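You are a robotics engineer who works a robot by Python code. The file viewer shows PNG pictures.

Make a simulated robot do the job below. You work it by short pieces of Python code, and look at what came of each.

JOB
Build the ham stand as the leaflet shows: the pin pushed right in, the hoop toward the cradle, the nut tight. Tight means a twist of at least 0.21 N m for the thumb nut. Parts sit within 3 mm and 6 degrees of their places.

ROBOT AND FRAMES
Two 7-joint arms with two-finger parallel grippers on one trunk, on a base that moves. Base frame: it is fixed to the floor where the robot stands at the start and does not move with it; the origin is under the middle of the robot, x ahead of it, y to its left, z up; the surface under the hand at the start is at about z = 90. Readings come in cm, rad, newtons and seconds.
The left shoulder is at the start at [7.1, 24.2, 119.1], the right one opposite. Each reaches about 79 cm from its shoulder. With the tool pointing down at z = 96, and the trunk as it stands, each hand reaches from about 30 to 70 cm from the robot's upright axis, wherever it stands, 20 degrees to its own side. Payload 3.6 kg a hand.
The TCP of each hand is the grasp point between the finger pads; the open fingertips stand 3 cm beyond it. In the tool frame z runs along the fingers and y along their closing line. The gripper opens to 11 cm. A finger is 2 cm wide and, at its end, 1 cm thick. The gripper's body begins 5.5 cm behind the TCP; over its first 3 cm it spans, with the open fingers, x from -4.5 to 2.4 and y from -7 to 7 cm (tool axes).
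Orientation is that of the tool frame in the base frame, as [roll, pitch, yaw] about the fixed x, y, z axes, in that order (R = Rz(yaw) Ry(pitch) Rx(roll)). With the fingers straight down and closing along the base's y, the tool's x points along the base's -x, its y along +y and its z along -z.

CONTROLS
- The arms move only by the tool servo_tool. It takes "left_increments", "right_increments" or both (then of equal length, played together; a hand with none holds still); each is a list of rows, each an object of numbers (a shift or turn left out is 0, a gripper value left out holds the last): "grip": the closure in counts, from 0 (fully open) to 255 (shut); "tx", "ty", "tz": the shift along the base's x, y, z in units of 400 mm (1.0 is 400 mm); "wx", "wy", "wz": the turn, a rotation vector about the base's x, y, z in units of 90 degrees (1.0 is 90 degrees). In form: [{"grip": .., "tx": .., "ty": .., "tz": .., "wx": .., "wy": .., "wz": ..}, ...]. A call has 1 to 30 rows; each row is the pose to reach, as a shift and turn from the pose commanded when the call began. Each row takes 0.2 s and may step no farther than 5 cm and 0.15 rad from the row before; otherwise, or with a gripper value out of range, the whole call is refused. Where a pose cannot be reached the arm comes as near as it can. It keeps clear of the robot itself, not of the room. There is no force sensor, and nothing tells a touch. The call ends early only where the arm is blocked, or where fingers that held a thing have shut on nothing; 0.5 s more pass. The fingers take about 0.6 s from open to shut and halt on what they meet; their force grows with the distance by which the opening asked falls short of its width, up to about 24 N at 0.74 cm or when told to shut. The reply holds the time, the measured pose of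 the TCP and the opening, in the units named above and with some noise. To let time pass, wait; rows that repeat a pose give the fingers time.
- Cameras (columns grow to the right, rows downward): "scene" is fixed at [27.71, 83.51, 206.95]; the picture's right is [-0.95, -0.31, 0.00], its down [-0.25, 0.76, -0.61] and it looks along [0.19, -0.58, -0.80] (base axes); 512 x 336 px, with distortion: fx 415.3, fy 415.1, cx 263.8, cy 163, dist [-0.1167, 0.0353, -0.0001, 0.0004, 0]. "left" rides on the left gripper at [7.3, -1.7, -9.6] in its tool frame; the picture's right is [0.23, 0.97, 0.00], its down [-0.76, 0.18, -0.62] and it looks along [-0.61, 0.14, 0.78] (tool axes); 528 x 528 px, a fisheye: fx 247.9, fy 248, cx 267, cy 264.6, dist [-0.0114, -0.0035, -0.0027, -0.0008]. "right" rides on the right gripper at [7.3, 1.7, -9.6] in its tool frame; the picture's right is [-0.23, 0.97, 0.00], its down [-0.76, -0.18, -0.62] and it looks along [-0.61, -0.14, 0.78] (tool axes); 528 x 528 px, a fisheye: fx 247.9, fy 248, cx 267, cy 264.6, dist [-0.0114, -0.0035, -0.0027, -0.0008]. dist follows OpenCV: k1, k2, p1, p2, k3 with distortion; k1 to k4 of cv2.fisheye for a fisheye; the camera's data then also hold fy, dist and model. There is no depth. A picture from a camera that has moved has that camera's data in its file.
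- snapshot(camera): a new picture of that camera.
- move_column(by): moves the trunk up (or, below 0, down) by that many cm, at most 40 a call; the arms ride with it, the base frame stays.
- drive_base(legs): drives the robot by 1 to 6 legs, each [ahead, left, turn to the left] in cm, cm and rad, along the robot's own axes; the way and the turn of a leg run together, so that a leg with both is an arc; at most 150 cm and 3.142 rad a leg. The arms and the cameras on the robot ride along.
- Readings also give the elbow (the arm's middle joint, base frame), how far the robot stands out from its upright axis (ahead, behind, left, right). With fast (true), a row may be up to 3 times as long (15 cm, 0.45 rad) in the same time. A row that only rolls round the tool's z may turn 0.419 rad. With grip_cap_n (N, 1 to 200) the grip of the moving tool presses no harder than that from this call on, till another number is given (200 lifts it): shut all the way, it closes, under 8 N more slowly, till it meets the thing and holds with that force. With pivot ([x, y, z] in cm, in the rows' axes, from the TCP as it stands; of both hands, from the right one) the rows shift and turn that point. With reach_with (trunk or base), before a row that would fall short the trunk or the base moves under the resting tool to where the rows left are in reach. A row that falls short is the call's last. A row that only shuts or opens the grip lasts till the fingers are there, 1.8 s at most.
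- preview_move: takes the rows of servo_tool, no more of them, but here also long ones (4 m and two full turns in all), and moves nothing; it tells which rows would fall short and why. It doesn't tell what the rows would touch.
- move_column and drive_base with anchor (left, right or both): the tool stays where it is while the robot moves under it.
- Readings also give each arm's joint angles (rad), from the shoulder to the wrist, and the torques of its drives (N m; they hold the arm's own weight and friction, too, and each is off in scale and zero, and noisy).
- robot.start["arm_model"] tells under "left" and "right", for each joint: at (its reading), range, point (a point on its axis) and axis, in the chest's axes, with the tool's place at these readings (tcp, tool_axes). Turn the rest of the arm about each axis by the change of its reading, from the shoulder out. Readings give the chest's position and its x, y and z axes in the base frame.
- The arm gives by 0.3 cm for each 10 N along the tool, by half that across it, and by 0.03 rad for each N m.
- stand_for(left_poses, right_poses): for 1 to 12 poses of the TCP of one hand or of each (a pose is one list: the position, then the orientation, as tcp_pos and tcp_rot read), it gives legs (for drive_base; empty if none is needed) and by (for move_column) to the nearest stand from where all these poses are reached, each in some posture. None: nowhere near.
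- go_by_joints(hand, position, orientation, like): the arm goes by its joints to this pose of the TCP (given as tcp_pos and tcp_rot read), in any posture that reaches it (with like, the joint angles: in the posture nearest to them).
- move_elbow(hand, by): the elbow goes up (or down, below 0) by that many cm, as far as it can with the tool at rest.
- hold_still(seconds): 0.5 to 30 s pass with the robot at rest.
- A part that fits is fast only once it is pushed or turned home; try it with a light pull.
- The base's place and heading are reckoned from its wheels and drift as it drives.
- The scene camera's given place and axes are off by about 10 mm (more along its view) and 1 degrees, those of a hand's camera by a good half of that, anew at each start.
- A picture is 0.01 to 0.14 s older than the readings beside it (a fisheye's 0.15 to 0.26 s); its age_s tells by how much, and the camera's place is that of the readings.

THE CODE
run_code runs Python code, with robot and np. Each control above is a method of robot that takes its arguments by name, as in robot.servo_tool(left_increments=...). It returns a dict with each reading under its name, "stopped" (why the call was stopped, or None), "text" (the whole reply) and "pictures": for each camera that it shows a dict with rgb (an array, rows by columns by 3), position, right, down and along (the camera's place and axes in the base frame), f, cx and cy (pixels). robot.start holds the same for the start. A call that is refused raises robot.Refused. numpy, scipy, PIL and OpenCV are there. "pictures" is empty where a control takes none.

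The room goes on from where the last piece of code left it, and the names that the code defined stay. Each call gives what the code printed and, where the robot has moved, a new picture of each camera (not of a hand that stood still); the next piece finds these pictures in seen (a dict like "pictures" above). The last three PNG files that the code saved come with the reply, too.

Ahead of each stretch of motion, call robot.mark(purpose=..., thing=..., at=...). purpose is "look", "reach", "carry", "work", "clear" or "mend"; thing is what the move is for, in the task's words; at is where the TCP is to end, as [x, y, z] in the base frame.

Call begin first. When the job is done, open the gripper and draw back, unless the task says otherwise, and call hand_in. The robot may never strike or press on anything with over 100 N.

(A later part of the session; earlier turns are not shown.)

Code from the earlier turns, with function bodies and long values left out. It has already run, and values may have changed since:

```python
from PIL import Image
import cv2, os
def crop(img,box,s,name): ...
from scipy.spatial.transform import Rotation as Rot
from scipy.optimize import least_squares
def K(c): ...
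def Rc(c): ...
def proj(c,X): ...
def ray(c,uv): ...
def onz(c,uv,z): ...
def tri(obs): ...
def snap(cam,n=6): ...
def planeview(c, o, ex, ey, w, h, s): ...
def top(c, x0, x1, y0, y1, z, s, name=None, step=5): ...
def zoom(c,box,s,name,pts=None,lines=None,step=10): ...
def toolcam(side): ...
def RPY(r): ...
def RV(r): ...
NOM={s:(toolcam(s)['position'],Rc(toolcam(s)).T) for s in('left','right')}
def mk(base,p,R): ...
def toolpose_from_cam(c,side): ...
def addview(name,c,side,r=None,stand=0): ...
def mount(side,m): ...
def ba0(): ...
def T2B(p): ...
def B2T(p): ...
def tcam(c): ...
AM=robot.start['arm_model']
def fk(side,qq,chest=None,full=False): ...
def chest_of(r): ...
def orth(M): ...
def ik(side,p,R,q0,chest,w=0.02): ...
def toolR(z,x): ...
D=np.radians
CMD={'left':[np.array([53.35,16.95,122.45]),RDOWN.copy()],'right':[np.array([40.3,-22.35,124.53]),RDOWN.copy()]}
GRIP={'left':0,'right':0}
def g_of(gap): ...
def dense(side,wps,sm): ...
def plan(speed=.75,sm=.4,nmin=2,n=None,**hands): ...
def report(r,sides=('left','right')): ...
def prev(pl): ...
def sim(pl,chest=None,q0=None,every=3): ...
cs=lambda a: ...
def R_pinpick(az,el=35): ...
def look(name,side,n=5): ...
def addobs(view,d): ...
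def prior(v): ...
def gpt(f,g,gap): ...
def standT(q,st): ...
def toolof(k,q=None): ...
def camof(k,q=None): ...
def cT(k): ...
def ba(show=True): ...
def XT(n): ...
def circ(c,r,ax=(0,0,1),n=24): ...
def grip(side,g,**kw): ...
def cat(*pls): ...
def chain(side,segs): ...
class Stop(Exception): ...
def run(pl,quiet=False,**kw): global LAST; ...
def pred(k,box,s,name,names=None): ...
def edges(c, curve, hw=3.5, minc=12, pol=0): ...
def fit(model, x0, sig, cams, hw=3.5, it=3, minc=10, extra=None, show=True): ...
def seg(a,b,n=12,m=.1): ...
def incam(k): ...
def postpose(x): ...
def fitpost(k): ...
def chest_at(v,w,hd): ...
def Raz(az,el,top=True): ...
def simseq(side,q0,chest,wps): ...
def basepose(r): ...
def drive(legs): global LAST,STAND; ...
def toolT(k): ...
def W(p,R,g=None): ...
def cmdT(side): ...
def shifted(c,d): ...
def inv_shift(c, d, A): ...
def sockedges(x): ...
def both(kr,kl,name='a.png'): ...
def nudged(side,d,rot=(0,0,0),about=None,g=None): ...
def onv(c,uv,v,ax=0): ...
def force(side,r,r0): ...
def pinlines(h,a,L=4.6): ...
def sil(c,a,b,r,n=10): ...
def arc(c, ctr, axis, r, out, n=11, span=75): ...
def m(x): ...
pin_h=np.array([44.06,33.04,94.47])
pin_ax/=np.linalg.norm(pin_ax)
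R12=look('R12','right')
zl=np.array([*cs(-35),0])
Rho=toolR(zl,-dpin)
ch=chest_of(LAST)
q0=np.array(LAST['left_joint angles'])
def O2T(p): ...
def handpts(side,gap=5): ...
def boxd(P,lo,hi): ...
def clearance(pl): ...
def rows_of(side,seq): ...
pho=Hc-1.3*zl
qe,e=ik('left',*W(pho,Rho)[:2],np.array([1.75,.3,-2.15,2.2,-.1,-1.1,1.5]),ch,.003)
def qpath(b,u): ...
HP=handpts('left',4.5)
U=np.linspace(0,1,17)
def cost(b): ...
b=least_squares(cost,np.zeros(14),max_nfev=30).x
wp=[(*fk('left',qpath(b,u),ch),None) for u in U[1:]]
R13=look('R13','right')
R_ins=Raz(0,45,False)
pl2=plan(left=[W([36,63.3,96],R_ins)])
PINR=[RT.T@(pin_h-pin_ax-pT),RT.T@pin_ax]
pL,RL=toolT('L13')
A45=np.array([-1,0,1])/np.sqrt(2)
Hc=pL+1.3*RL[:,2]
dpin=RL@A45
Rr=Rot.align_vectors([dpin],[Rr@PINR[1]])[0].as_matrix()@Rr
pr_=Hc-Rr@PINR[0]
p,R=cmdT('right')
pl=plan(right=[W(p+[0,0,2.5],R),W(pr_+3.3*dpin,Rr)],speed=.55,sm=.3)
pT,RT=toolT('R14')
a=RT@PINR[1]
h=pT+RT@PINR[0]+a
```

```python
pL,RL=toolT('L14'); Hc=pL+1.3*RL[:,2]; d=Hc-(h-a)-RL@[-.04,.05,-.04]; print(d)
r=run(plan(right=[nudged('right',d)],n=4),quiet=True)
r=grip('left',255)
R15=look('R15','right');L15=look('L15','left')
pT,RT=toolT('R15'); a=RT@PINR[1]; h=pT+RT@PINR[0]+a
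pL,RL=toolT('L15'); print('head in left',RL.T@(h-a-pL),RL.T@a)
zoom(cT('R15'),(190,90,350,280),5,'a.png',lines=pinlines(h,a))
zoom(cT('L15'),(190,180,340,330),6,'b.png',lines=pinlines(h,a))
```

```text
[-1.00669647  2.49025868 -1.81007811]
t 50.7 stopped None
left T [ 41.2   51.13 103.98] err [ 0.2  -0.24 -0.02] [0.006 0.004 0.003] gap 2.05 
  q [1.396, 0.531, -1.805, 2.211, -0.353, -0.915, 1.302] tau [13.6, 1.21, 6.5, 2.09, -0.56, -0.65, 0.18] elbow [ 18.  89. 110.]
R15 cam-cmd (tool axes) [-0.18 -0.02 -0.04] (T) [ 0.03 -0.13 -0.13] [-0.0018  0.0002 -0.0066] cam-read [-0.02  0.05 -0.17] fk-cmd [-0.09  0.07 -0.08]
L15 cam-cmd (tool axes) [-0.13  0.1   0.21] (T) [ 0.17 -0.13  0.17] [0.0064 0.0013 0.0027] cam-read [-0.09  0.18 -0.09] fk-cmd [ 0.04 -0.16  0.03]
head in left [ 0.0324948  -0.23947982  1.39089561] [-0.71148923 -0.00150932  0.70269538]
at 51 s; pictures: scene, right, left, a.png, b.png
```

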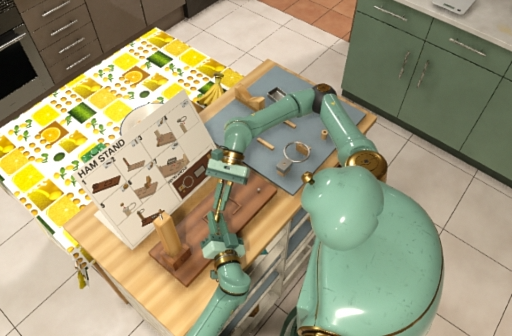

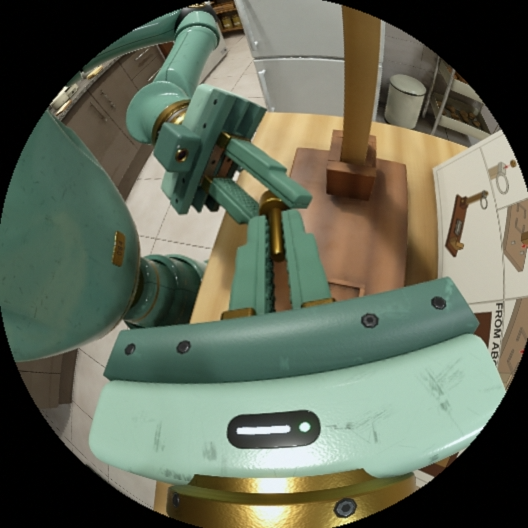

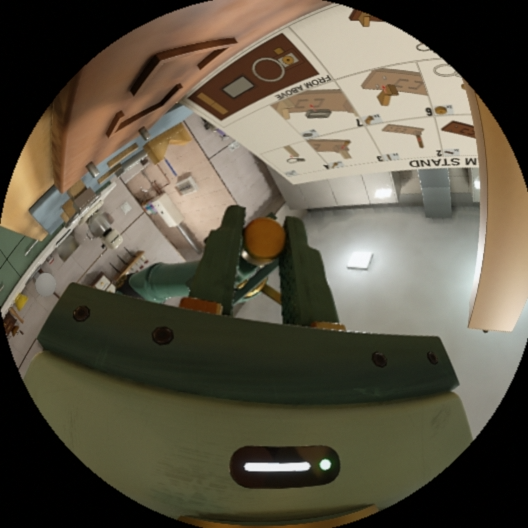

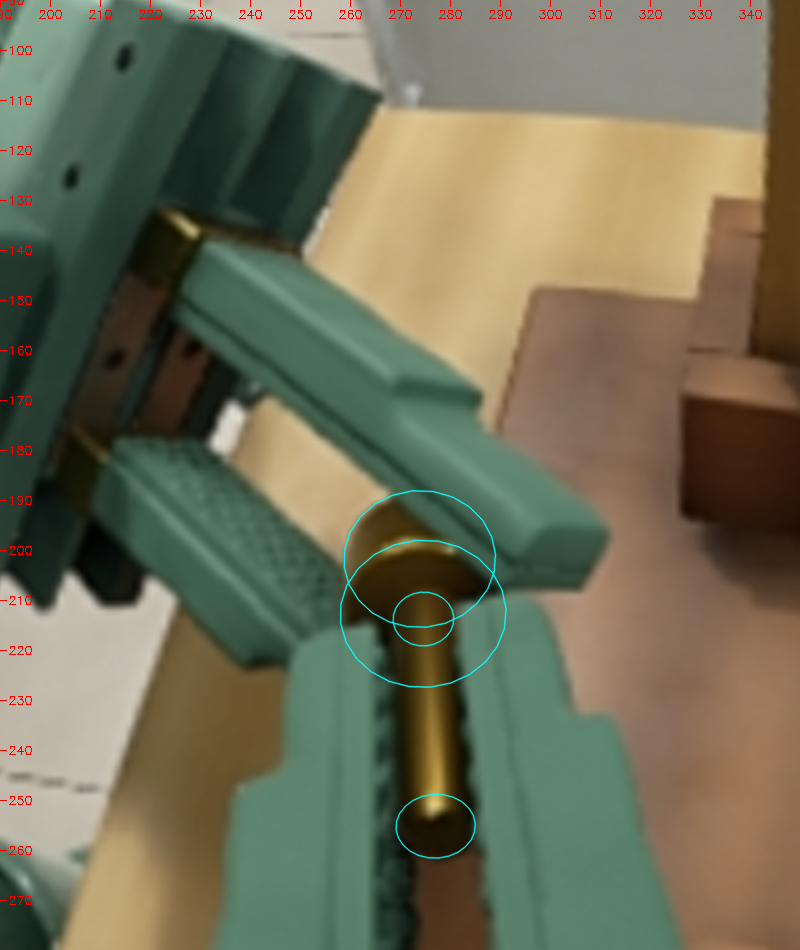

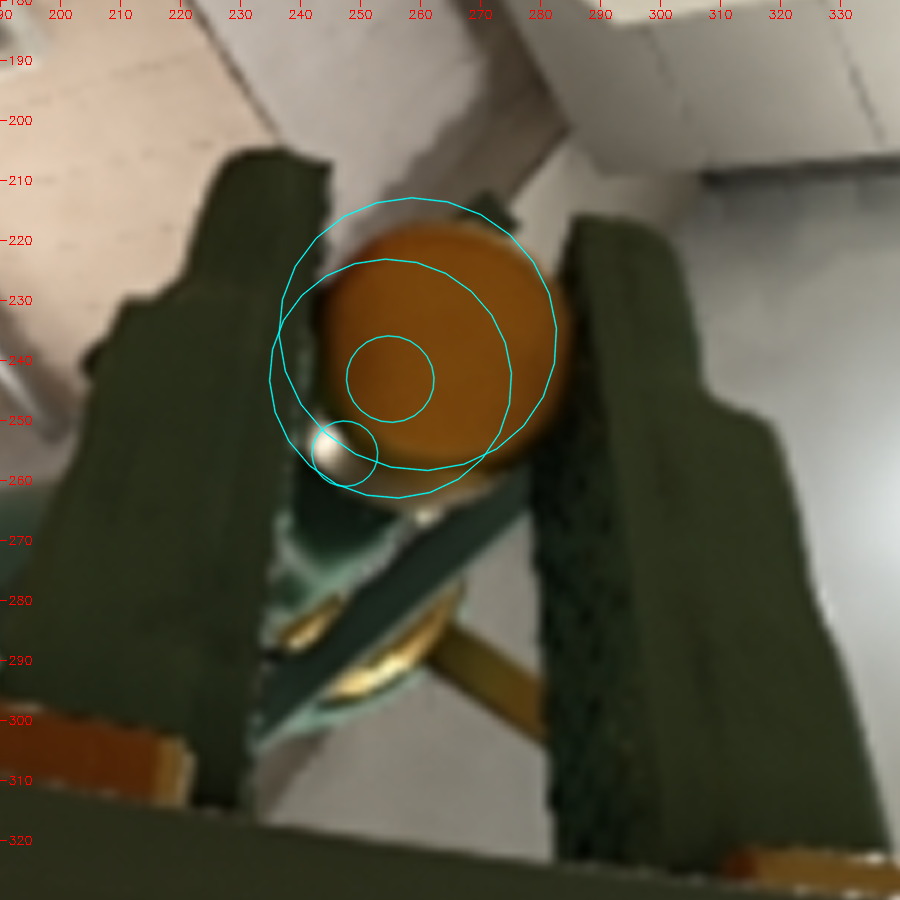

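```python
r=grip('right',g_of(2.4))
R16=look('R16','right');L16=look('L16','left')
LAST=robot.hold_still(seconds=1.0); print(LAST['left_finger_gap'])
R17=look('R17','right');L17=look('L17','left')
Image.fromarray(np.hstack([zoom(c,(240,175,315,275),6,None) for c in(R15,R16,R17)])).save('a.png')
Image.fromarray(np.hstack([zoom(c,(225,200,300,280),6,None) for c in(L15,L16,L17)])).save('b.png')
```

```text
t 51.3 stopped None
right T [ 43.95  45.99 106.77] err [-0.07  0.02 -0.2 ] [-0.002  0.003 -0.001] gap 2.42 
  q [1.527, 1.065, -1.401, 2.025, -1.189, 1.019, -1.187] tau [11.2, 0.74, 6.42, -0.59, 0.59, -0.39, -0.03] elbow [ 40.   4. 116.]
R16 cam-cmd (tool axes) [-0.2  -0.14 -0.02] (T) [-0.08 -0.17 -0.16] [-0.0027  0.0027  0.0012] cam-read [-0.06 -0.08 -0.16] fk-cmd [-0.09  0.06 -0.03]
L16 cam-cmd (tool axes) [-0.12  0.12  0.2 ] (T) [ 0.18 -0.1   0.17] [0.0059 0.0017 0.0036] cam-read [-0.1   0.17 -0.09] fk-cmd [ 0.03 -0.18  0.  ]
2.05
R17 cam-cmd (tool axes) [-0.2  -0.14 -0.01] (T) [-0.09 -0.16 -0.16] [-0.0026  0.002   0.0017] cam-read [-0.07 -0.09 -0.17] fk-cmd [-0.14  0.13 -0.03]
L17 cam-cmd (tool axes) [-0.12  0.12  0.21] (T) [ 0.18 -0.11  0.17] [0.0058 0.0016 0.0032] cam-read [-0.1   0.17 -0.07] fk-cmd [ 0.02 -0.17 -0.  ]
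at 52 s; pictures: scene, right, a.png, b.png
```

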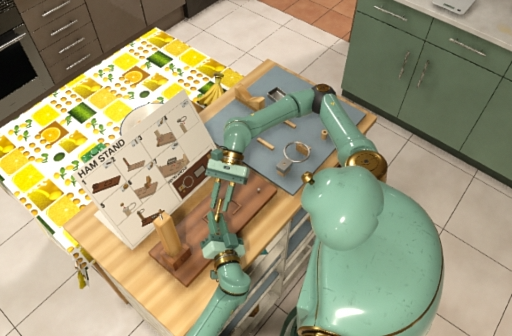

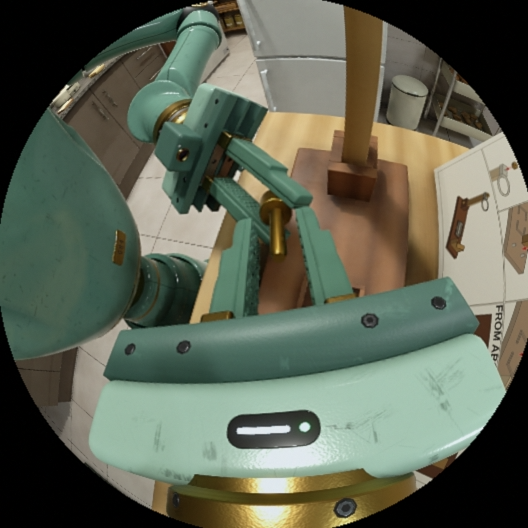

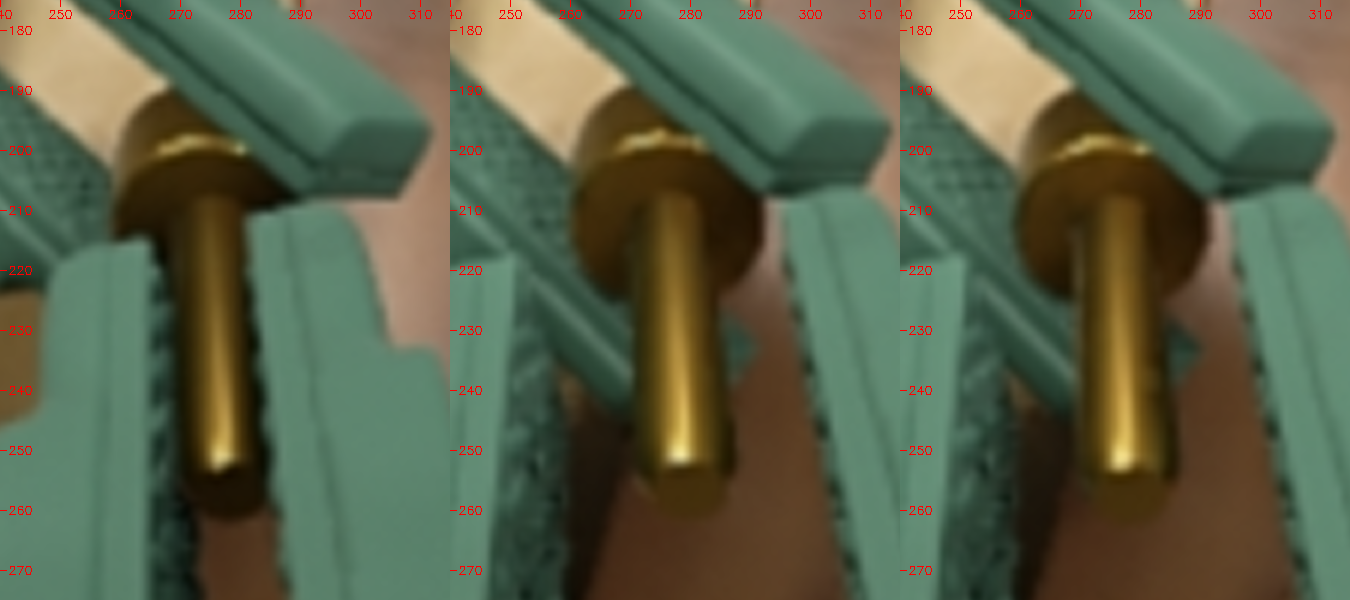

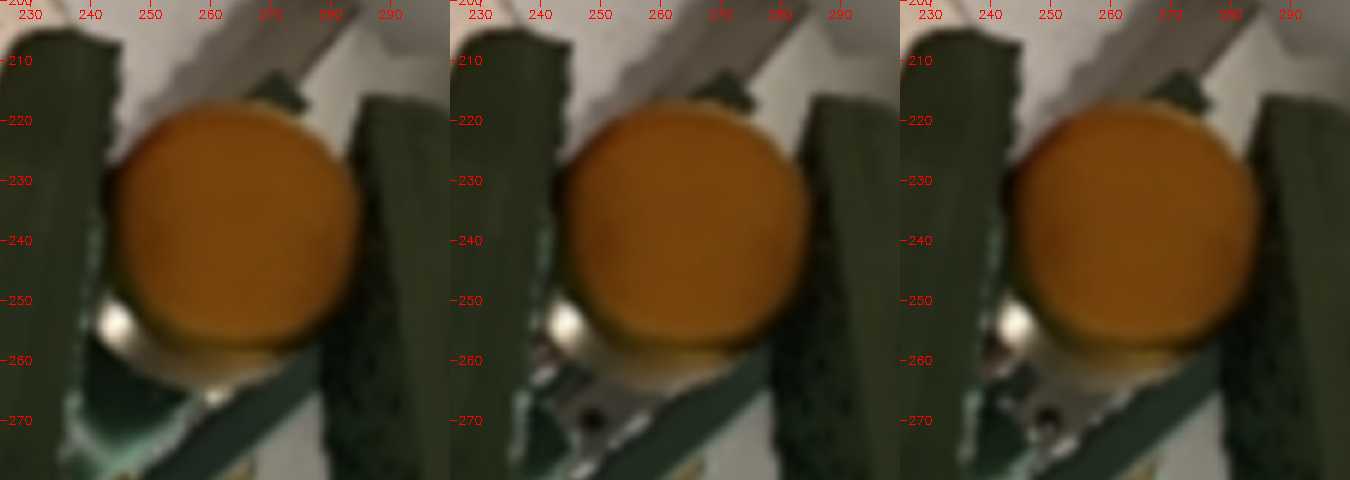

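```python
HOLE=np.array([45.08,63.33,95.0]); PINL=[np.array([-.08,0,1.3]),A45.copy()]
p_pre=HOLE-[1.0+5.7,0,0]-R_ins@PINL[0]
p,R=cmdT('left')
pll=plan(left=[W(p-3.6*dpin,R),W(p_pre+[-1.6,-2,1.2],Rot.from_matrix([R,R_ins]).mean([.2,.8]).as_matrix()),W(p_pre,R_ins)],speed=.62,sm=.3)
n=len(pll['left'])
prr=plan(right=[W([42,51,98.3],Raz(100,27))],n=8); prr['right']=[(CMD['right'][0],CMD['right'][1],GRIP['right'])]*(n-8)+prr['right']
pl={**pll,**prr}; prev(pl); sim(pl,every=4); clearance(pl)
print([O2T(p+R@(PINL[0]+5.7*PINL[1])).round(1).tolist() for p,R,g in pll['left']])
from scipy.spatial.distance import cdist
print([round(cdist(a[0]+handpts('left',2.2)@a[1].T,b[0]+handpts('right',2.4)@b[1].T).min(),1) for a,b in zip(pll['left'],prr['right'])])
print([O2T(p+R@NOM['left'][0]).round(0).tolist() for p,R,g in pll['left']])
```

```text
17 rows: every row is in reach
left 3 [ 1.31  0.65 -1.8   2.3  -0.28 -1.01  1.36] 0.0 elb [ 14.  92. 108.] wr [ 22.  64. 103.] tcp [ 39.  55. 101.]
left 7 [ 1.23  0.65 -1.7   2.4   0.12 -1.35  1.44] 0.0 elb [ 13.  91. 106.] wr [ 20.  63. 105.] tcp [ 38.  58. 100.]
left 11 [ 1.15  0.62 -1.56  2.46  0.52 -1.68  1.63] 0.0 elb [ 13.  90. 104.] wr [ 20.  62. 107.] tcp [36. 60. 98.]
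left 15 [ 1.14  0.6  -1.42  2.38  0.92 -1.87  1.83] 0.0 elb [ 14.  90. 104.] wr [ 23.  63. 109.] tcp [37. 63. 96.]
left 16 [ 1.14  0.59 -1.4   2.36  0.97 -1.88  1.84] 0.0 elb [ 14.  90. 105.] wr [ 24.  63. 109.] tcp [37. 63. 96.]
right 3 [ 1.53  1.07 -1.4   2.02 -1.19  1.02 -1.19] 0.0 elb [ 40.   4. 116.] wr [ 50.  31. 117.] tcp [ 44.  46. 107.]
right 7 [ 1.53  1.07 -1.4   2.02 -1.19  1.02 -1.19] 0.0 elb [ 40.   4. 116.] wr [ 50.  31. 117.] tcp [ 44.  46. 107.]
right 11 [ 1.45  1.05 -1.44  2.08 -1.24  0.82 -1.07] 0.0 elb [ 40.   4. 115.] wr [ 48.  32. 114.] tcp [ 43.  48. 104.]
right 15 [ 1.35  1.   -1.54  2.12 -1.42  0.5  -0.79] 0.0 elb [ 40.   6. 112.] wr [ 45.  34. 108.] tcp [42. 50. 99.]
right 16 [ 1.34  0.99 -1.55  2.12 -1.46  0.46 -0.74] 0.0 elb [ 40.   6. 112.] wr [ 44.  34. 107.] tcp [42. 51. 98.]
left to post [5.9, 6.7, 6.6, 5.7, 5.0, 4.4, 4.1, 4.1, 4.4, 4.5, 4.8, 5.1, 5.6, 5.8, 5.4, 5.0, 4.8] 
  min z [93, 92, 91, 91, 91, 91, 91, 91, 91, 92, 92, 92, 93, 93, 94, 93, 93]
right to post [11.1, 11.1, 11.1, 11.1, 11.1, 11.1, 11.1, 11.1, 11.1, 10.8, 10.3, 9.6, 8.8, 7.7, 6.6, 5.8, 5.4] 
  min z [105, 105, 105, 105, 105, 105, 105, 105, 105, 104, 103, 102, 100, 99, 98, 97, 96]
[[43.9, 47.6, 106.4], [43.3, 49.2, 105.3], [43.3, 50.3, 104.7], [43.4, 51.1, 104.2], [43.4, 52.0, 103.6], [43.5, 52.9, 103.0], [43.5, 53.9, 102.4], [43.5, 54.8, 101.7], [43.4, 55.7, 101.0], [43.3, 56.7, 100.3], [43.2, 57.7, 99.5], [43.0, 58.6, 98.7], [42.7, 59.6, 97.9], [42.7, 60.6, 97.1], [43.3, 61.8, 96.2], [43.8, 62.8, 95.4], [44.1, 63.3, 95.0]]
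[2.5, 4.5, 5.6, 6.4, 7.1, 7.9, 8.7, 9.5, 10.3, 10.2, 9.3, 8.4, 7.7, 7.1, 6.3, 6.1, 6.2]
[[35.0, 61.0, 97.0], [34.0, 63.0, 96.0], [33.0, 63.0, 95.0], [32.0, 63.0, 95.0], [31.0, 63.0, 95.0], [29.0, 63.0, 95.0], [28.0, 62.0, 95.0], [28.0, 62.0, 95.0], [27.0, 62.0, 95.0], [26.0, 62.0, 95.0], [25.0, 62.0, 96.0], [25.0, 62.0, 96.0], [24.0, 61.0, 96.0], [24.0, 61.0, 97.0], [24.0, 61.0, 97.0], [25.0, 62.0, 97.0], [25.0, 62.0, 97.0]]
at 52 s; pictures: scene
```

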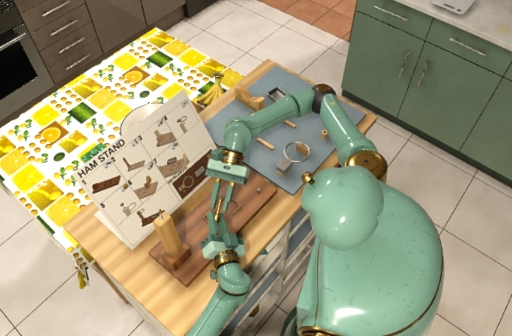

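```python
p,R=cmdT('left'); pR_,RR_=cmdT('right')
pll=plan(left=[W(p-2*dpin,R),W(p_pre+[-1.4,-2,2.6],Rot.from_matrix([R,R_ins]).mean([.2,.8]).as_matrix()),W(p_pre,R_ins)],speed=.6,sm=.3)
n=len(pll['left'])
prr=chain('right',[([W(pR_+2.2*dpin,RR_)],dict(n=4)),([W([42,51,98.3],Raz(100,27))],dict(n=n-4))])
pl={**pll,**prr}; clearance(pl)
dd=[round(cdist(a[0]+handpts('left',2.2)@a[1].T,b[0]+handpts('right',2.4)@b[1].T).min(),1) for a,b in zip(pll['left'],prr['right'])]; print(dd)
tipr=[b[1].T@(a[0]+a[1]@(PINL[0]+5.7*PINL[1])-b[0]) for a,b in zip(pll['left'],prr['right'])]; print(np.round(tipr,1).tolist())
assert min(t[2] for t in tipr[4:])>3.6 and min(dd[3:])>3
robot.mark(purpose='carry',thing='pin',at=W(p_pre,R_ins)[0].round(1).tolist())
r=run(pl)
R18=look('R18','right');L18=look('L18','left')
pL,RL=toolT('L18'); a=RL@PINL[1]; h=pL+RL@PINL[0]+a
SK=[XT(k) for k in('so_nr','so_nl','so_nr_b','so_nl_b','b_nl','b_fl')]+[HOLE]
zoom(cT('R18'),(190,110,350,230),8,'a.png',lines=pinlines(h,a),pts=SK)
zoom(cT('L18'),(190,170,330,310),7,'b.png',lines=pinlines(h,a),pts=SK)
```

```text
left to post [5.9, 6.6, 7.3, 6.6, 5.8, 5.1, 4.6, 4.4, 4.4, 4.8, 4.9, 5.1, 5.5, 5.6, 5.3, 4.9, 4.8] 
  min z [93, 93, 92, 92, 92, 92, 92, 92, 93, 93, 93, 94, 94, 95, 94, 94, 93]
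right to post [11.5, 11.9, 12.4, 12.8, 12.6, 12.1, 11.6, 11.1, 10.6, 10.1, 9.5, 8.6, 7.8, 7.0, 6.3, 5.7, 5.4] 
  min z [105, 105, 105, 106, 105, 105, 104, 103, 102, 101, 100, 100, 99, 98, 97, 96, 96]
[2.8, 4.8, 6.1, 7.4, 7.7, 7.7, 7.5, 7.4, 7.3, 7.2, 7.1, 7.0, 6.9, 7.0, 6.9, 6.4, 6.2]
[[0.3, -0.0, 1.7], [0.3, 0.2, 3.7], [0.4, 0.6, 5.2], [0.5, 1.0, 6.7], [0.7, 1.4, 7.3], [1.0, 1.7, 7.6], [1.3, 2.0, 7.8], [1.7, 2.2, 8.0], [2.0, 2.3, 8.3], [2.3, 2.5, 8.6], [2.6, 2.5, 9.0], [2.9, 2.5, 9.4], [3.2, 2.5, 9.8], [3.2, 2.6, 10.3], [2.9, 3.3, 11.0], [2.6, 3.9, 11.7], [2.4, 4.2, 12.0]]
t 56.1 stopped None
left T [36.95 62.83 95.65] err [-0.04 -0.13 -0.21] [0.001 0.004 0.001] gap 2.05 
  q [1.114, 0.583, -1.375, 2.36, 0.967, -1.895, 1.831] tau [11.55, 0.98, 5.47, 2.18, -0.71, -0.27, 0.05] elbow [ 14.  90. 104.]
right T [41.58 50.69 98.37] err [0.02 0.08 0.07] [-0.002  0.002  0.004] gap 2.42 
  q [1.365, 0.988, -1.58, 2.122, -1.445, 0.445, -0.744] tau [10.63, 2.02, 5.81, 1.17, 0.35, -0.67, -0.05] elbow [ 41.   6. 112.]
R18 cam-cmd (tool axes) [-0.07 -0.04 -0.09] (T) [-0.02 -0.12 -0.02] [-0.0011  0.0014  0.0028] cam-read [-0.17 -0.07 -0.12] fk-cmd [-0.03  0.07  0.01]
L18 cam-cmd (tool axes) [-0.16 -0.16  0.22] (T) [ 0.27 -0.16 -0.04] [0.0009 0.0021 0.0008] cam-read [-0.34 -0.03  0.1 ] fk-cmd [-0.01 -0.18 -0.05]
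at 56 s; pictures: scene, right, left, a.png, b.png
```

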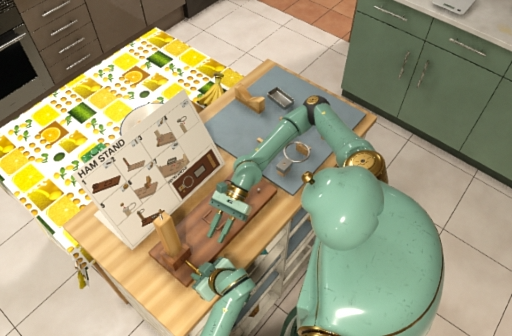

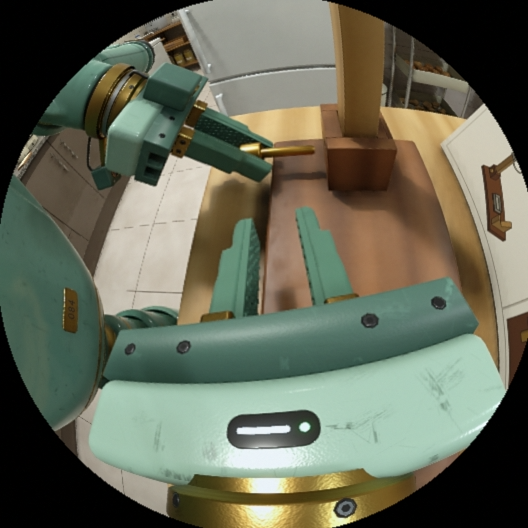

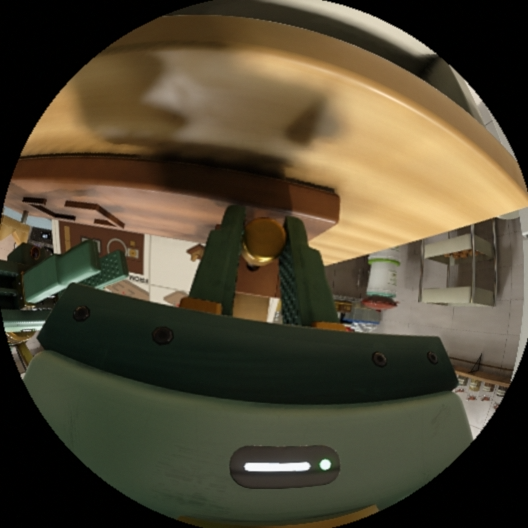

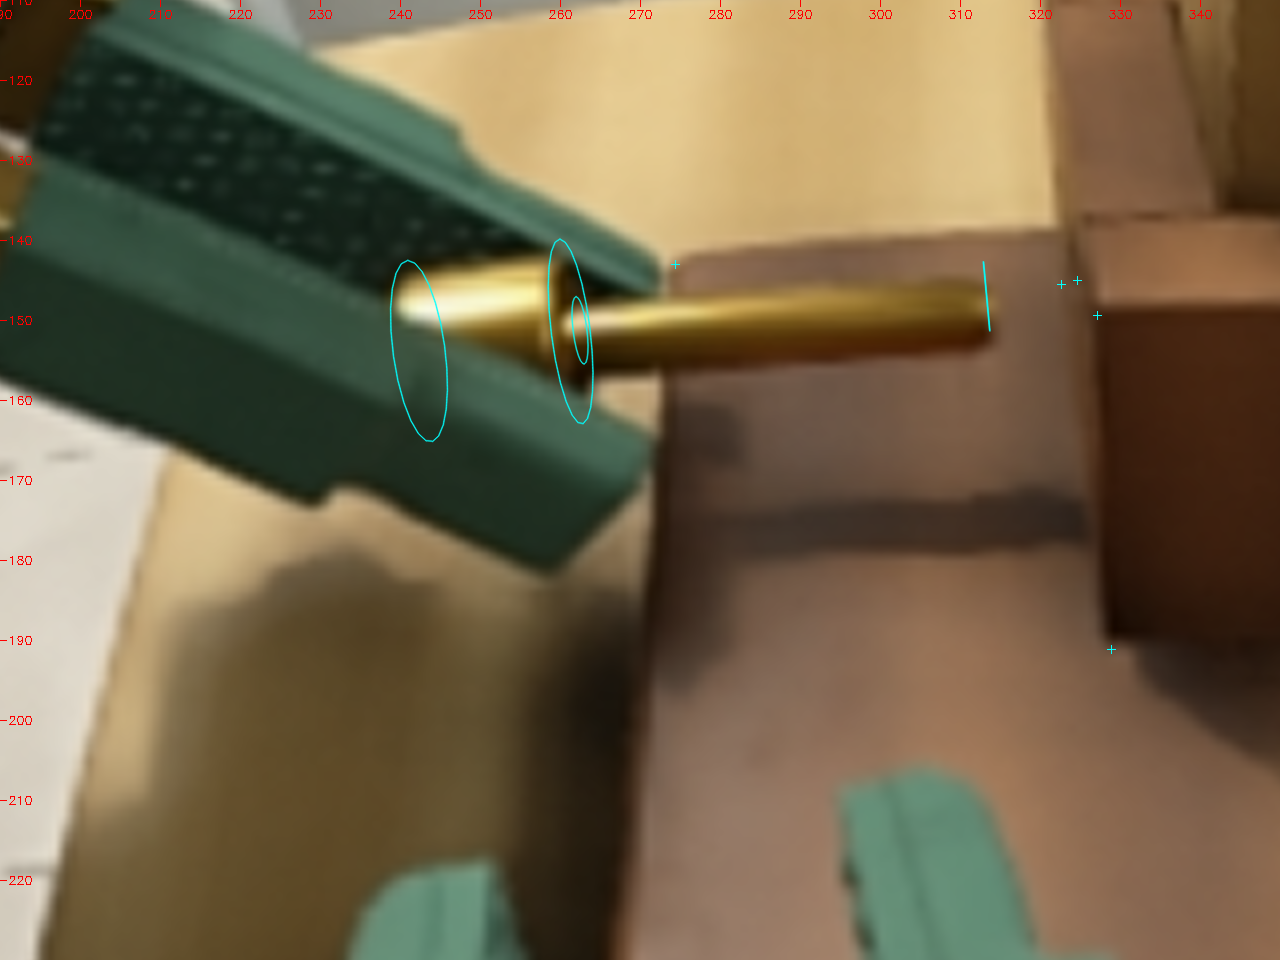

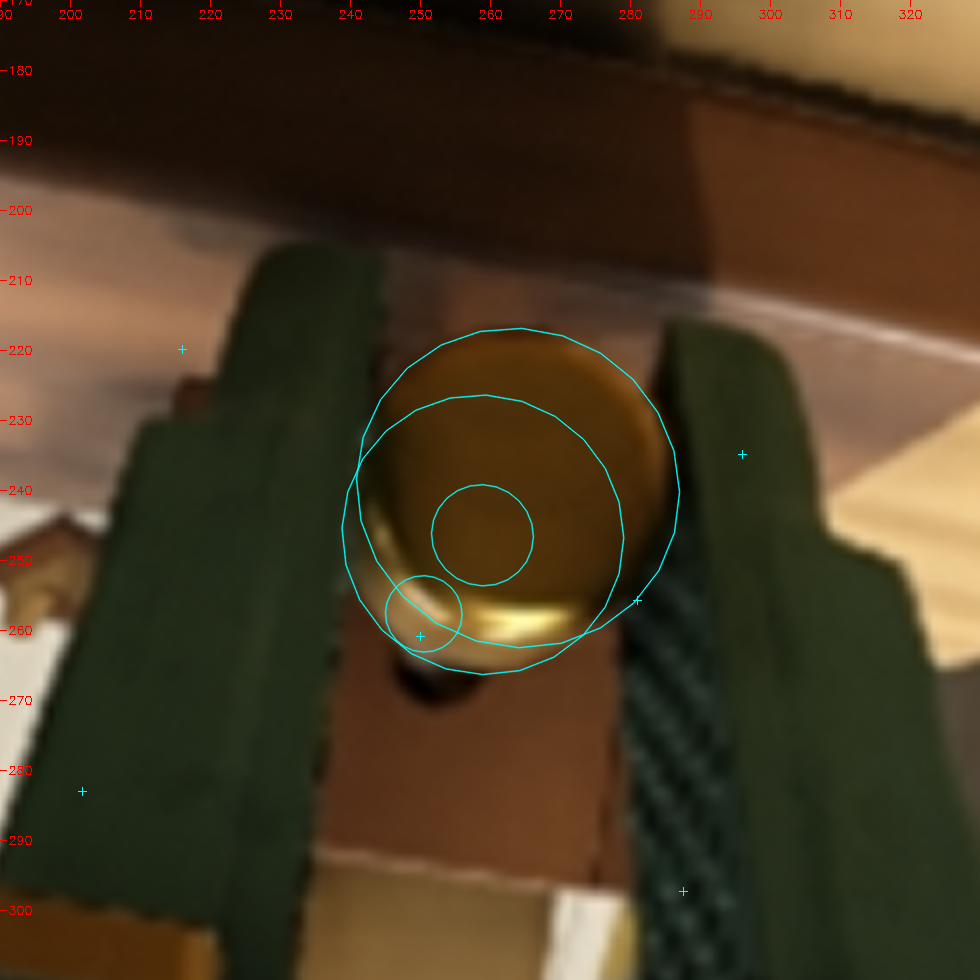

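```python
SC=np.array([47.77,63.33,97.3]); SPSI=-.004
def SP(P): return SC+np.asarray(P,float)@RV([0,0,SPSI]).T
HOLE=SP([-2.71,0,-2.3])
def gam(c,g=.6):
    c=dict(c); c['rgb']=np.clip(255*(c['rgb']/255.)**g,0,255).astype(np.uint8); return c
def fitpin(kl,kr,g0=(0,-.2,-.3),s0=1.4,s1=4.2,hole=True):
    cams=[gam(cT(kl)),gam(cT(kr))]; pL,RL=toolT(kl); A,B=2.71,3.42
    def pin(x):
        a=RL@RV([0,x[14],0])@PINL[1]; return pL+RL@(PINL[0]+[x[12],0,x[13]])+a,a
    def fwd(x,P): c=cams[0]['position']; return c+x[:3]+(P-c)@RV(x[3:6]).T
    def m(x):
        h,a=pin(x); t=D(np.linspace(-50,50,9))
        l=[SP(seg([-A,-.5,0],[-A,2.3,0])),SP(seg([-A+1.4,1.99,.3],[-A+1.4,1.99,1.8],5))]
        if hole: l+=[HOLE+.51*np.c_[0*t,np.sin(t-.3),np.cos(t-.3)]]
        o=[(0,inv_shift(cams[0],x[:6],P)) for P in l]
        t=D(np.linspace(-45,45,9)); e1=np.cross(a,RL[:,1]); e1*=np.sign(e1[2])
        o+=[(0,h-1.87*a+1.09*(-np.cos(t)[:,None]*e1+np.sin(t)[:,None]*RL[:,1]))]
        rr=sil(cams[1],fwd(x,h+s0*a),fwd(x,h+s1*a),x[15],12)+[SP(seg([-A,-B,0],[A,-B,0])),SP(seg([-A,-B,-5.03],[A,-B,-5.03])),SP(seg([A,-B,0],[A,-B,-5])),SP(seg([-A,-B,0],[-A,-B,-5])),SP(seg([-A,B,0],[-A,B,-4])),SP(seg([-A+.2,B,0],[-A+1.2,B,0],4))]
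        return o+[(1,inv_shift(cams[1],x[6:12],P)) for P in rr]
    x=fit(m,np.r_[g0,np.zeros(12),.45],[.15,.25,.25,.003,.003,.003,.12,.12,.12,.003,.003,.003,.1,.1,.02,.05],cams,hw=2.5,minc=5)
    h,a=pin(x); h2=fwd(x,h); tip=fwd(x,h+4.7*a); a=(tip-h2)/4.7
    print('tip-hole',(tip-HOLE).round(2),'axis',a.round(4))
    M=m(x); Image.fromarray(np.hstack([zoom(cams[0],(220,205,310,315),7,None,lines=[c for i,c in M if i==0]),zoom(cams[1],(255,90,400,200),7,None,lines=[c for i,c in M if i==1])])).save('a.png')
    return tip,a,x
tip,a,x=fitpin('L18','R18')
```

```text
fit [-0.68  -0.326 -0.135  0.    -0.001  0.    -0.028 -0.159  0.143 -0.006 -0.002 -0.    -0.125  0.328  0.032  0.273] sd [0.172 0.063 0.058 0.003 0.003 0.003 0.049 0.048 0.05  0.003 0.002 0.002 0.077 0.136 0.011 0.011] [(12, 0.13, 0.22), (5, -0.02, 0.23), (9, -0.03, 0.59), (8, -0.31, 0.85), (12, 0.02, 0.31), (9, -0.21, 0.61), (12, -0.12, 0.24), (11, 0.25, 0.49), (12, 0.02, 0.13), (12, 0.01, 0.2), (12, -0.04, 0.22), (4, 0.04, 0.07)]
tip-hole [-1.26 -0.42 -0.55] axis [ 0.9994  0.0011 -0.0333]
at 56 s; pictures: a.png
```

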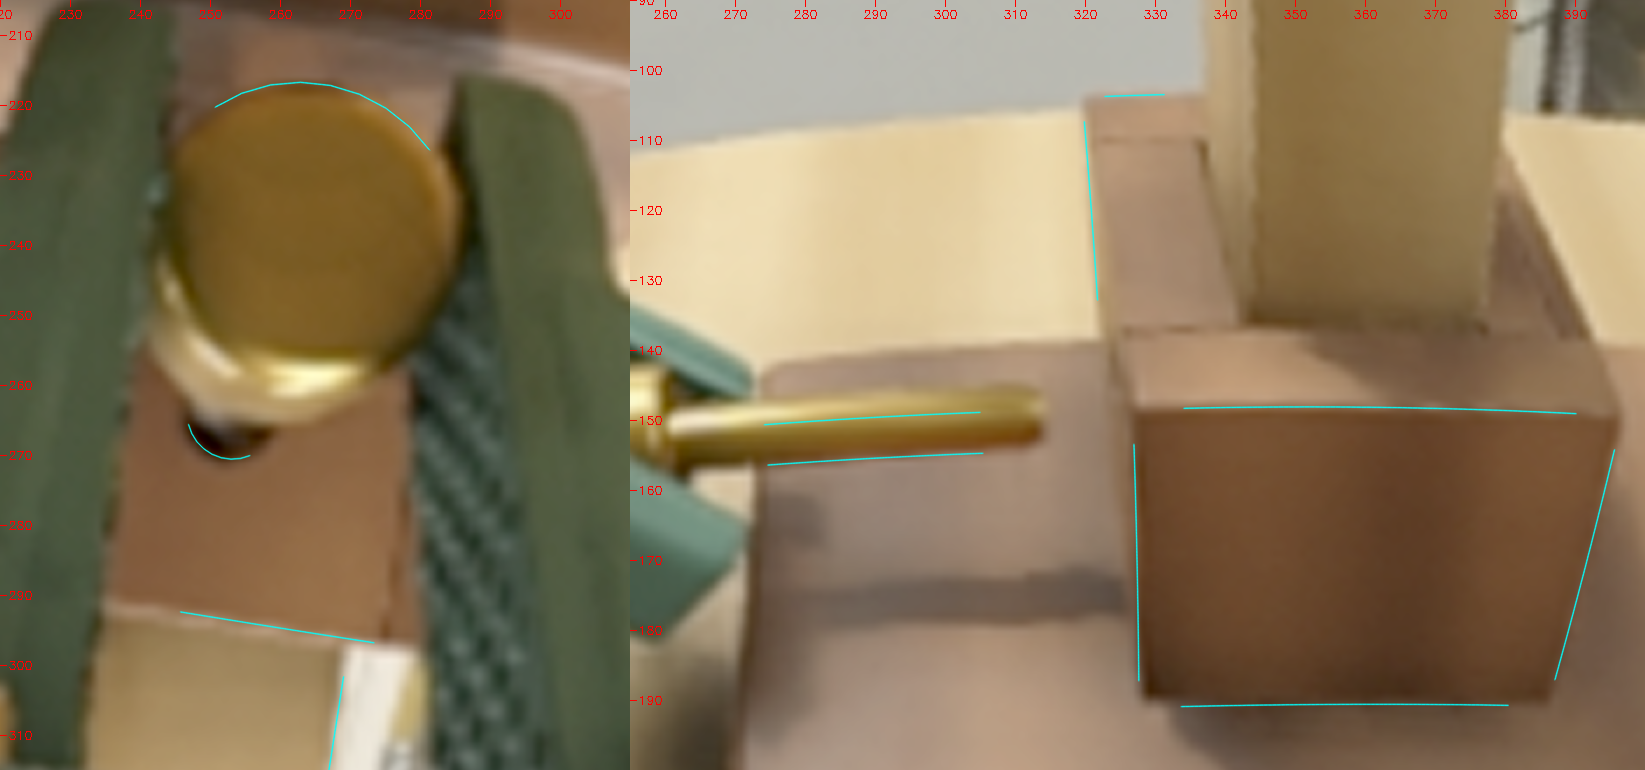

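```python
def fitpin2(kl,kr,shaft,tipu,Rp_,Lp_,hole=True):
    cams=[cT(kl),cT(kr)]; pL,RL=toolT(kl); A,B=2.69,3.40
    PT=dict(so_nr=SP([-A,-B,0]),so_fr=SP([A,-B,0]),so_nl=SP([-A,B,0]),so_nr_b=SP([-A,-B,-5.02]),so_fr_b=SP([A,-B,-5.02]))
    def pin(x):
        a=RL@RV([0,x[14],0])@PINL[1]; return pL+RL@(PINL[0]+[x[12],0,x[13]])+a,a
    def fwd(x,P): c=cams[0]['position']; return c+x[:3]+(P-c)@RV(x[3:6]).T
    def m(x):
        h,a=pin(x); t=D(np.linspace(-45,45,9))
        l=[SP(seg([-A,1.9,0],[-A,2.4,0],4)),SP(seg([-A+1.4,1.99,.3],[-A+1.4,1.99,1.8],5))]
        if hole: l+=[HOLE+.51*np.c_[0*t,np.sin(t),np.cos(t)]]
        o=[(0,inv_shift(cams[0],x[:6],P)) for P in l]
        e1=np.cross(a,RL[:,1]); e1*=np.sign(e1[2]); t=D(np.linspace(-30,30,4))
        return o+[(0,h-1.8*a+1.07*(-np.cos(t)[:,None]*e1+np.sin(t)[:,None]*RL[:,1]))]
    def ex(x):
        h,a=pin(x); c=shifted(cams[1],x[6:12]); cl=shifted(cams[0],x[:6]); r=[]
        uv=proj(c,fwd(x,h+np.linspace(0,4.7,20)[:,None]*a))
        r+=[(np.interp(u,uv[:,0],uv[:,1])-v)/.2 for u,v in shaft]
        if tipu: r+=[(uv[-1,0]-tipu)/.4]
        for k,p in Rp_.items(): r+=list((proj(c,PT[k])-p)/.35)
        for k,p in Lp_.items(): r+=list((proj(cl,PT[k])-p)/.5)
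        return r
    x=fit(m,np.r_[0,-.15,-.2,np.zeros(12)],[.12,.2,.2,.003,.003,.003,.12,.12,.12,.003,.003,.003,.08,.08,.015],cams,hw=2.5,minc=5,extra=ex); print(np.round(ex(x),1))
    h,a=pin(x); h2=fwd(x,h); tip=fwd(x,h+4.7*a); a=(tip-h2)/4.7
    print('tip-hole',(tip-HOLE).round(2),'axis',a.round(4)); return tip,a,x
tip,a,x=fitpin2('L18','R18',[(277.5,151.3),(307.5,149.5)],314.1,dict(so_nr=(326.8,148.1),so_fr=(396.4,149.3),so_nr_b=(328,190),so_fr_b=(386.5,190.3),so_nl=(319.6,103.7)),dict(so_nr_b=(215.7,223.4)))
zoom(R18,(265,135,330,165),20,'a.png',step=5)
```

```text
fit [-0.137 -0.218 -0.183  0.003  0.001 -0.001  0.015 -0.164  0.031 -0.003 -0.     0.001 -0.047  0.082  0.008] sd [0.072 0.058 0.057 0.003 0.003 0.003 0.055 0.074 0.069 0.003 0.002 0.002 0.044 0.064 0.009] [(4, 0.42, 0.04), (5, -0.04, 0.23), (9, -0.16, 0.1), (4, 0.25, 1.4)]
[ 0.9 -0.6 -0.3  0.4 -0.6  0.6 -1.5 -0.2  2.  -1.2  0.5  0.5 -0.   0.1 -1.2]
tip-hole [-0.95 -0.32 -0.36] axis [ 0.9999 -0.     -0.0106]
at 56 s; pictures: a.png
```

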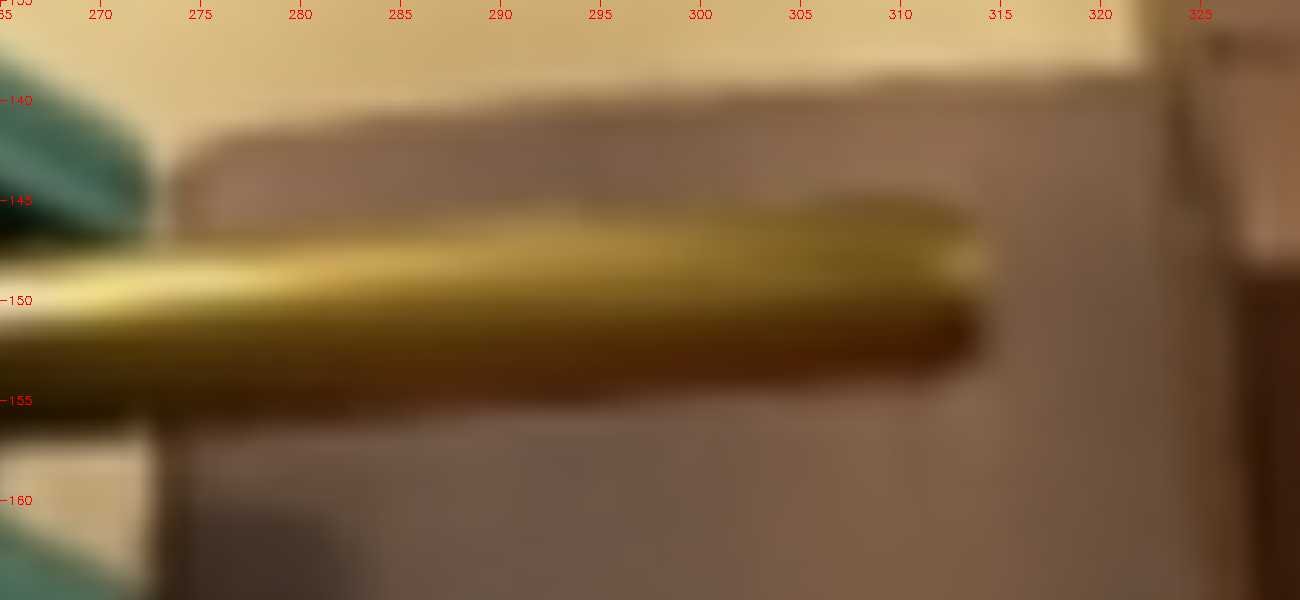

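```python
r=run(plan(left=[nudged('left',[.75,.32,.36],[0,-.008,-.003],tip)],n=3))
R19=look('R19','right');L19=look('L19','left')
zoom(R19,(270,128,335,165),18,'a.png',step=5)
zoom(gam(L19),(205,205,305,310),8,'b.png')
def shift(a,b,box):
    x0,y0,x1,y1=box; A=cv2.cvtColor(a['rgb'],cv2.COLOR_RGB2GRAY).astype(np.float32); B=cv2.cvtColor(b['rgb'],cv2.COLOR_RGB2GRAY).astype(np.float32)
    M=np.float32([[1,0,x0],[0,1,y0]]); cc,M=cv2.findTransformECC(A[y0:y1,x0:x1],B,M,cv2.MOTION_TRANSLATION,(3,100,1e-5),None,1); return (M[:,2]-[x0,y0]).round(2),round(cc,3)
print(shift(R18,R19,(335,100,405,200)),shift(R18,R19,(215,125,268,180)))
```

```text
t 57.1 stopped None
left T [37.71 63.03 96.13] err [-0.02 -0.27 -0.04] [0.006 0.005 0.001] gap 2.06 
  q [1.126, 0.583, -1.367, 2.342, 0.97, -1.878, 1.806] tau [12.48, -0.5, 5.51, 2.26, -0.61, -0.3, 0.16] elbow [ 14.  90. 104.]
R19 cam-cmd (tool axes) [-0.08 -0.02 -0.12] (T) [ 0.01 -0.14 -0.02] [-0.0016  0.0012  0.0025] cam-read [-0.17 -0.07 -0.12] fk-cmd [ 0.   -0.02 -0.02]
L19 cam-cmd (tool axes) [-0.15 -0.13  0.  ] (T) [ 0.1  -0.13  0.1 ] [0.007  0.0058 0.0023] cam-read [-0.19  0.14 -0.01] fk-cmd [-0.06 -0.24 -0.07]
(array([-0.4, -0.3]), 0.998) (array([ 6.77, -5.82]), 0.977)
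at 57 s; pictures: scene, left, a.png, b.png
```

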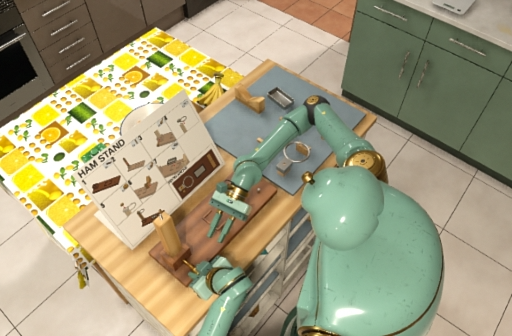

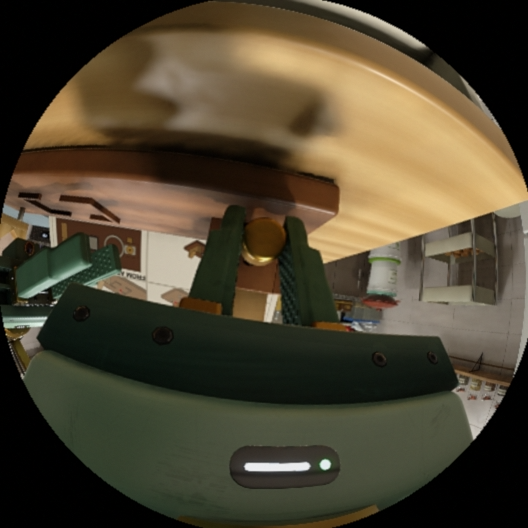

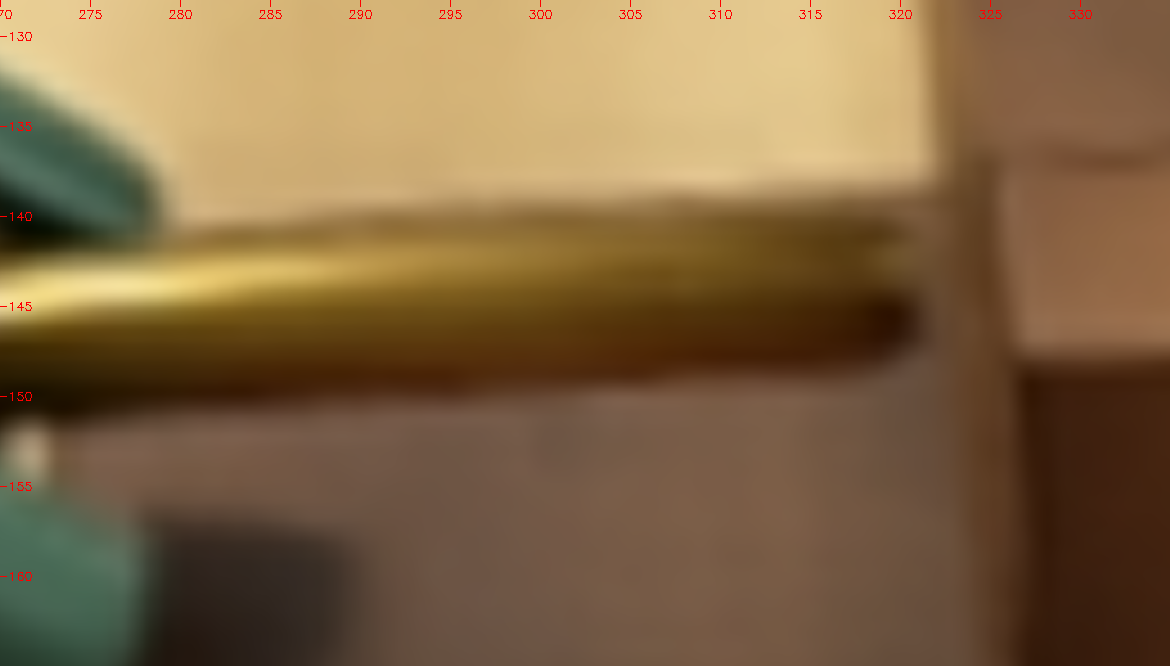

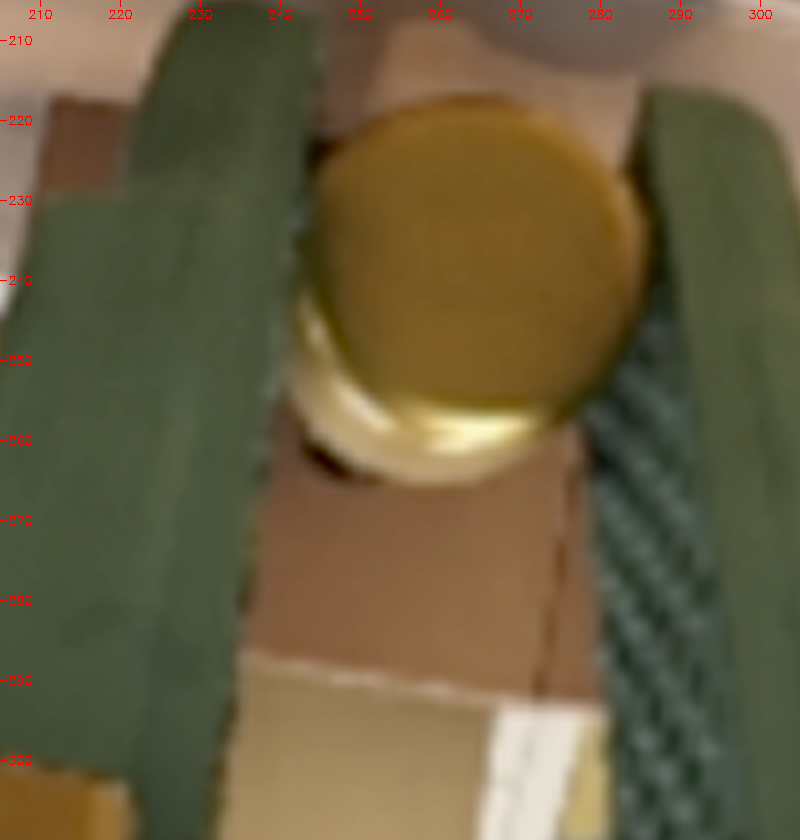

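```python
RP={k:np.array(p)+[-.4,-.3] for k,p in dict(so_nr=(326.8,148.1),so_fr=(396.4,149.3),so_nr_b=(328,190),so_fr_b=(386.5,190.3),so_nl=(319.6,103.7)).items()}
tip,a,x=fitpin2('L19','R19',[(285,145.9),(313,144.1)],321.0,RP,dict(so_nr_b=(211.1,216.7)),hole=False)
print(proj(shifted(cT('L19'),x[:6]),[HOLE,tip]),proj(shifted(cT('R19'),x[6:12]),[HOLE,tip]))
```

```text
fit [-0.073 -0.131 -0.326  0.001  0.001 -0.     0.023 -0.156  0.018 -0.003  0.     0.     0.033  0.08   0.005] sd [0.067 0.056 0.055 0.003 0.003 0.003 0.055 0.073 0.069 0.003 0.002 0.002 0.033 0.06  0.008] [(4, 0.09, 0.19), (5, -0.03, 0.13), (4, 0.02, 0.08)]
[ 0.3 -0.3 -0.2  0.2 -0.5  0.6 -1.5 -0.1  2.2 -1.   0.5  0.4  0.2 -0.2 -2.1]
tip-hole [-0.25  0.07 -0.11] axis [ 1.     -0.0009 -0.0041]
[[249.0812175  258.1646124 ]
 [250.54609063 256.39103648]] [[323.68994084 143.1001512 ]
 [320.90808476 143.68814043]]
at 57 s; pictures: none, as the robot has not moved
```

```python
robot.mark(purpose='work',thing='pin',at=nudged('left',[3.9,0,0])[0].round(1).tolist())
r0=LAST
r=run(plan(left=[nudged('left',[.15,-.06,.1]),nudged('left',[1.2,-.06,.1])],n=5,sm=0))
R20=look('R20','right');L20=look('L20','left')
print('force',force('left',r,r0),'socket',shift(R19,R20,(335,100,405,200)),'leaflet',shift(R19,R20,(450,120,520,250)),'head',shift(L19,L20,(246,218,284,262)))
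zoom(R20,(230,110,400,200),7,'a.png')
```

```text
t 58.4 stopped None
left T [38.93 62.99 96.18] err [ 0.   -0.24 -0.09] [0.005 0.008 0.001] gap 2.06 
  q [1.152, 0.569, -1.372, 2.299, 0.974, -1.843, 1.785] tau [13.71, -0.33, 5.88, 1.62, -0.8, -0.31, 0.2] elbow [ 15.  90. 105.]
R20 cam-cmd (tool axes) [-0.08 -0.02 -0.11] (T) [ 0.   -0.14 -0.02] [-0.0016  0.0013  0.0026] cam-read [-0.16 -0.07 -0.12] fk-cmd [-0.12 -0.03  0.08]
L20 cam-cmd (tool axes) [-0.18 -0.07  0.18] (T) [ 0.25 -0.07  0.  ] [0.0083 0.0066 0.0034] cam-read [-0.24  0.17  0.11] fk-cmd [-0.11 -0.27  0.03]
force [-2.6  0.1  0.3] socket (array([-0.08, -0.12]), 0.999) leaflet (array([ 0.03, -0.08]), 1.0) head (array([-0.07, -0.06]), 0.982)
at 58 s; pictures: scene, left, a.png
```

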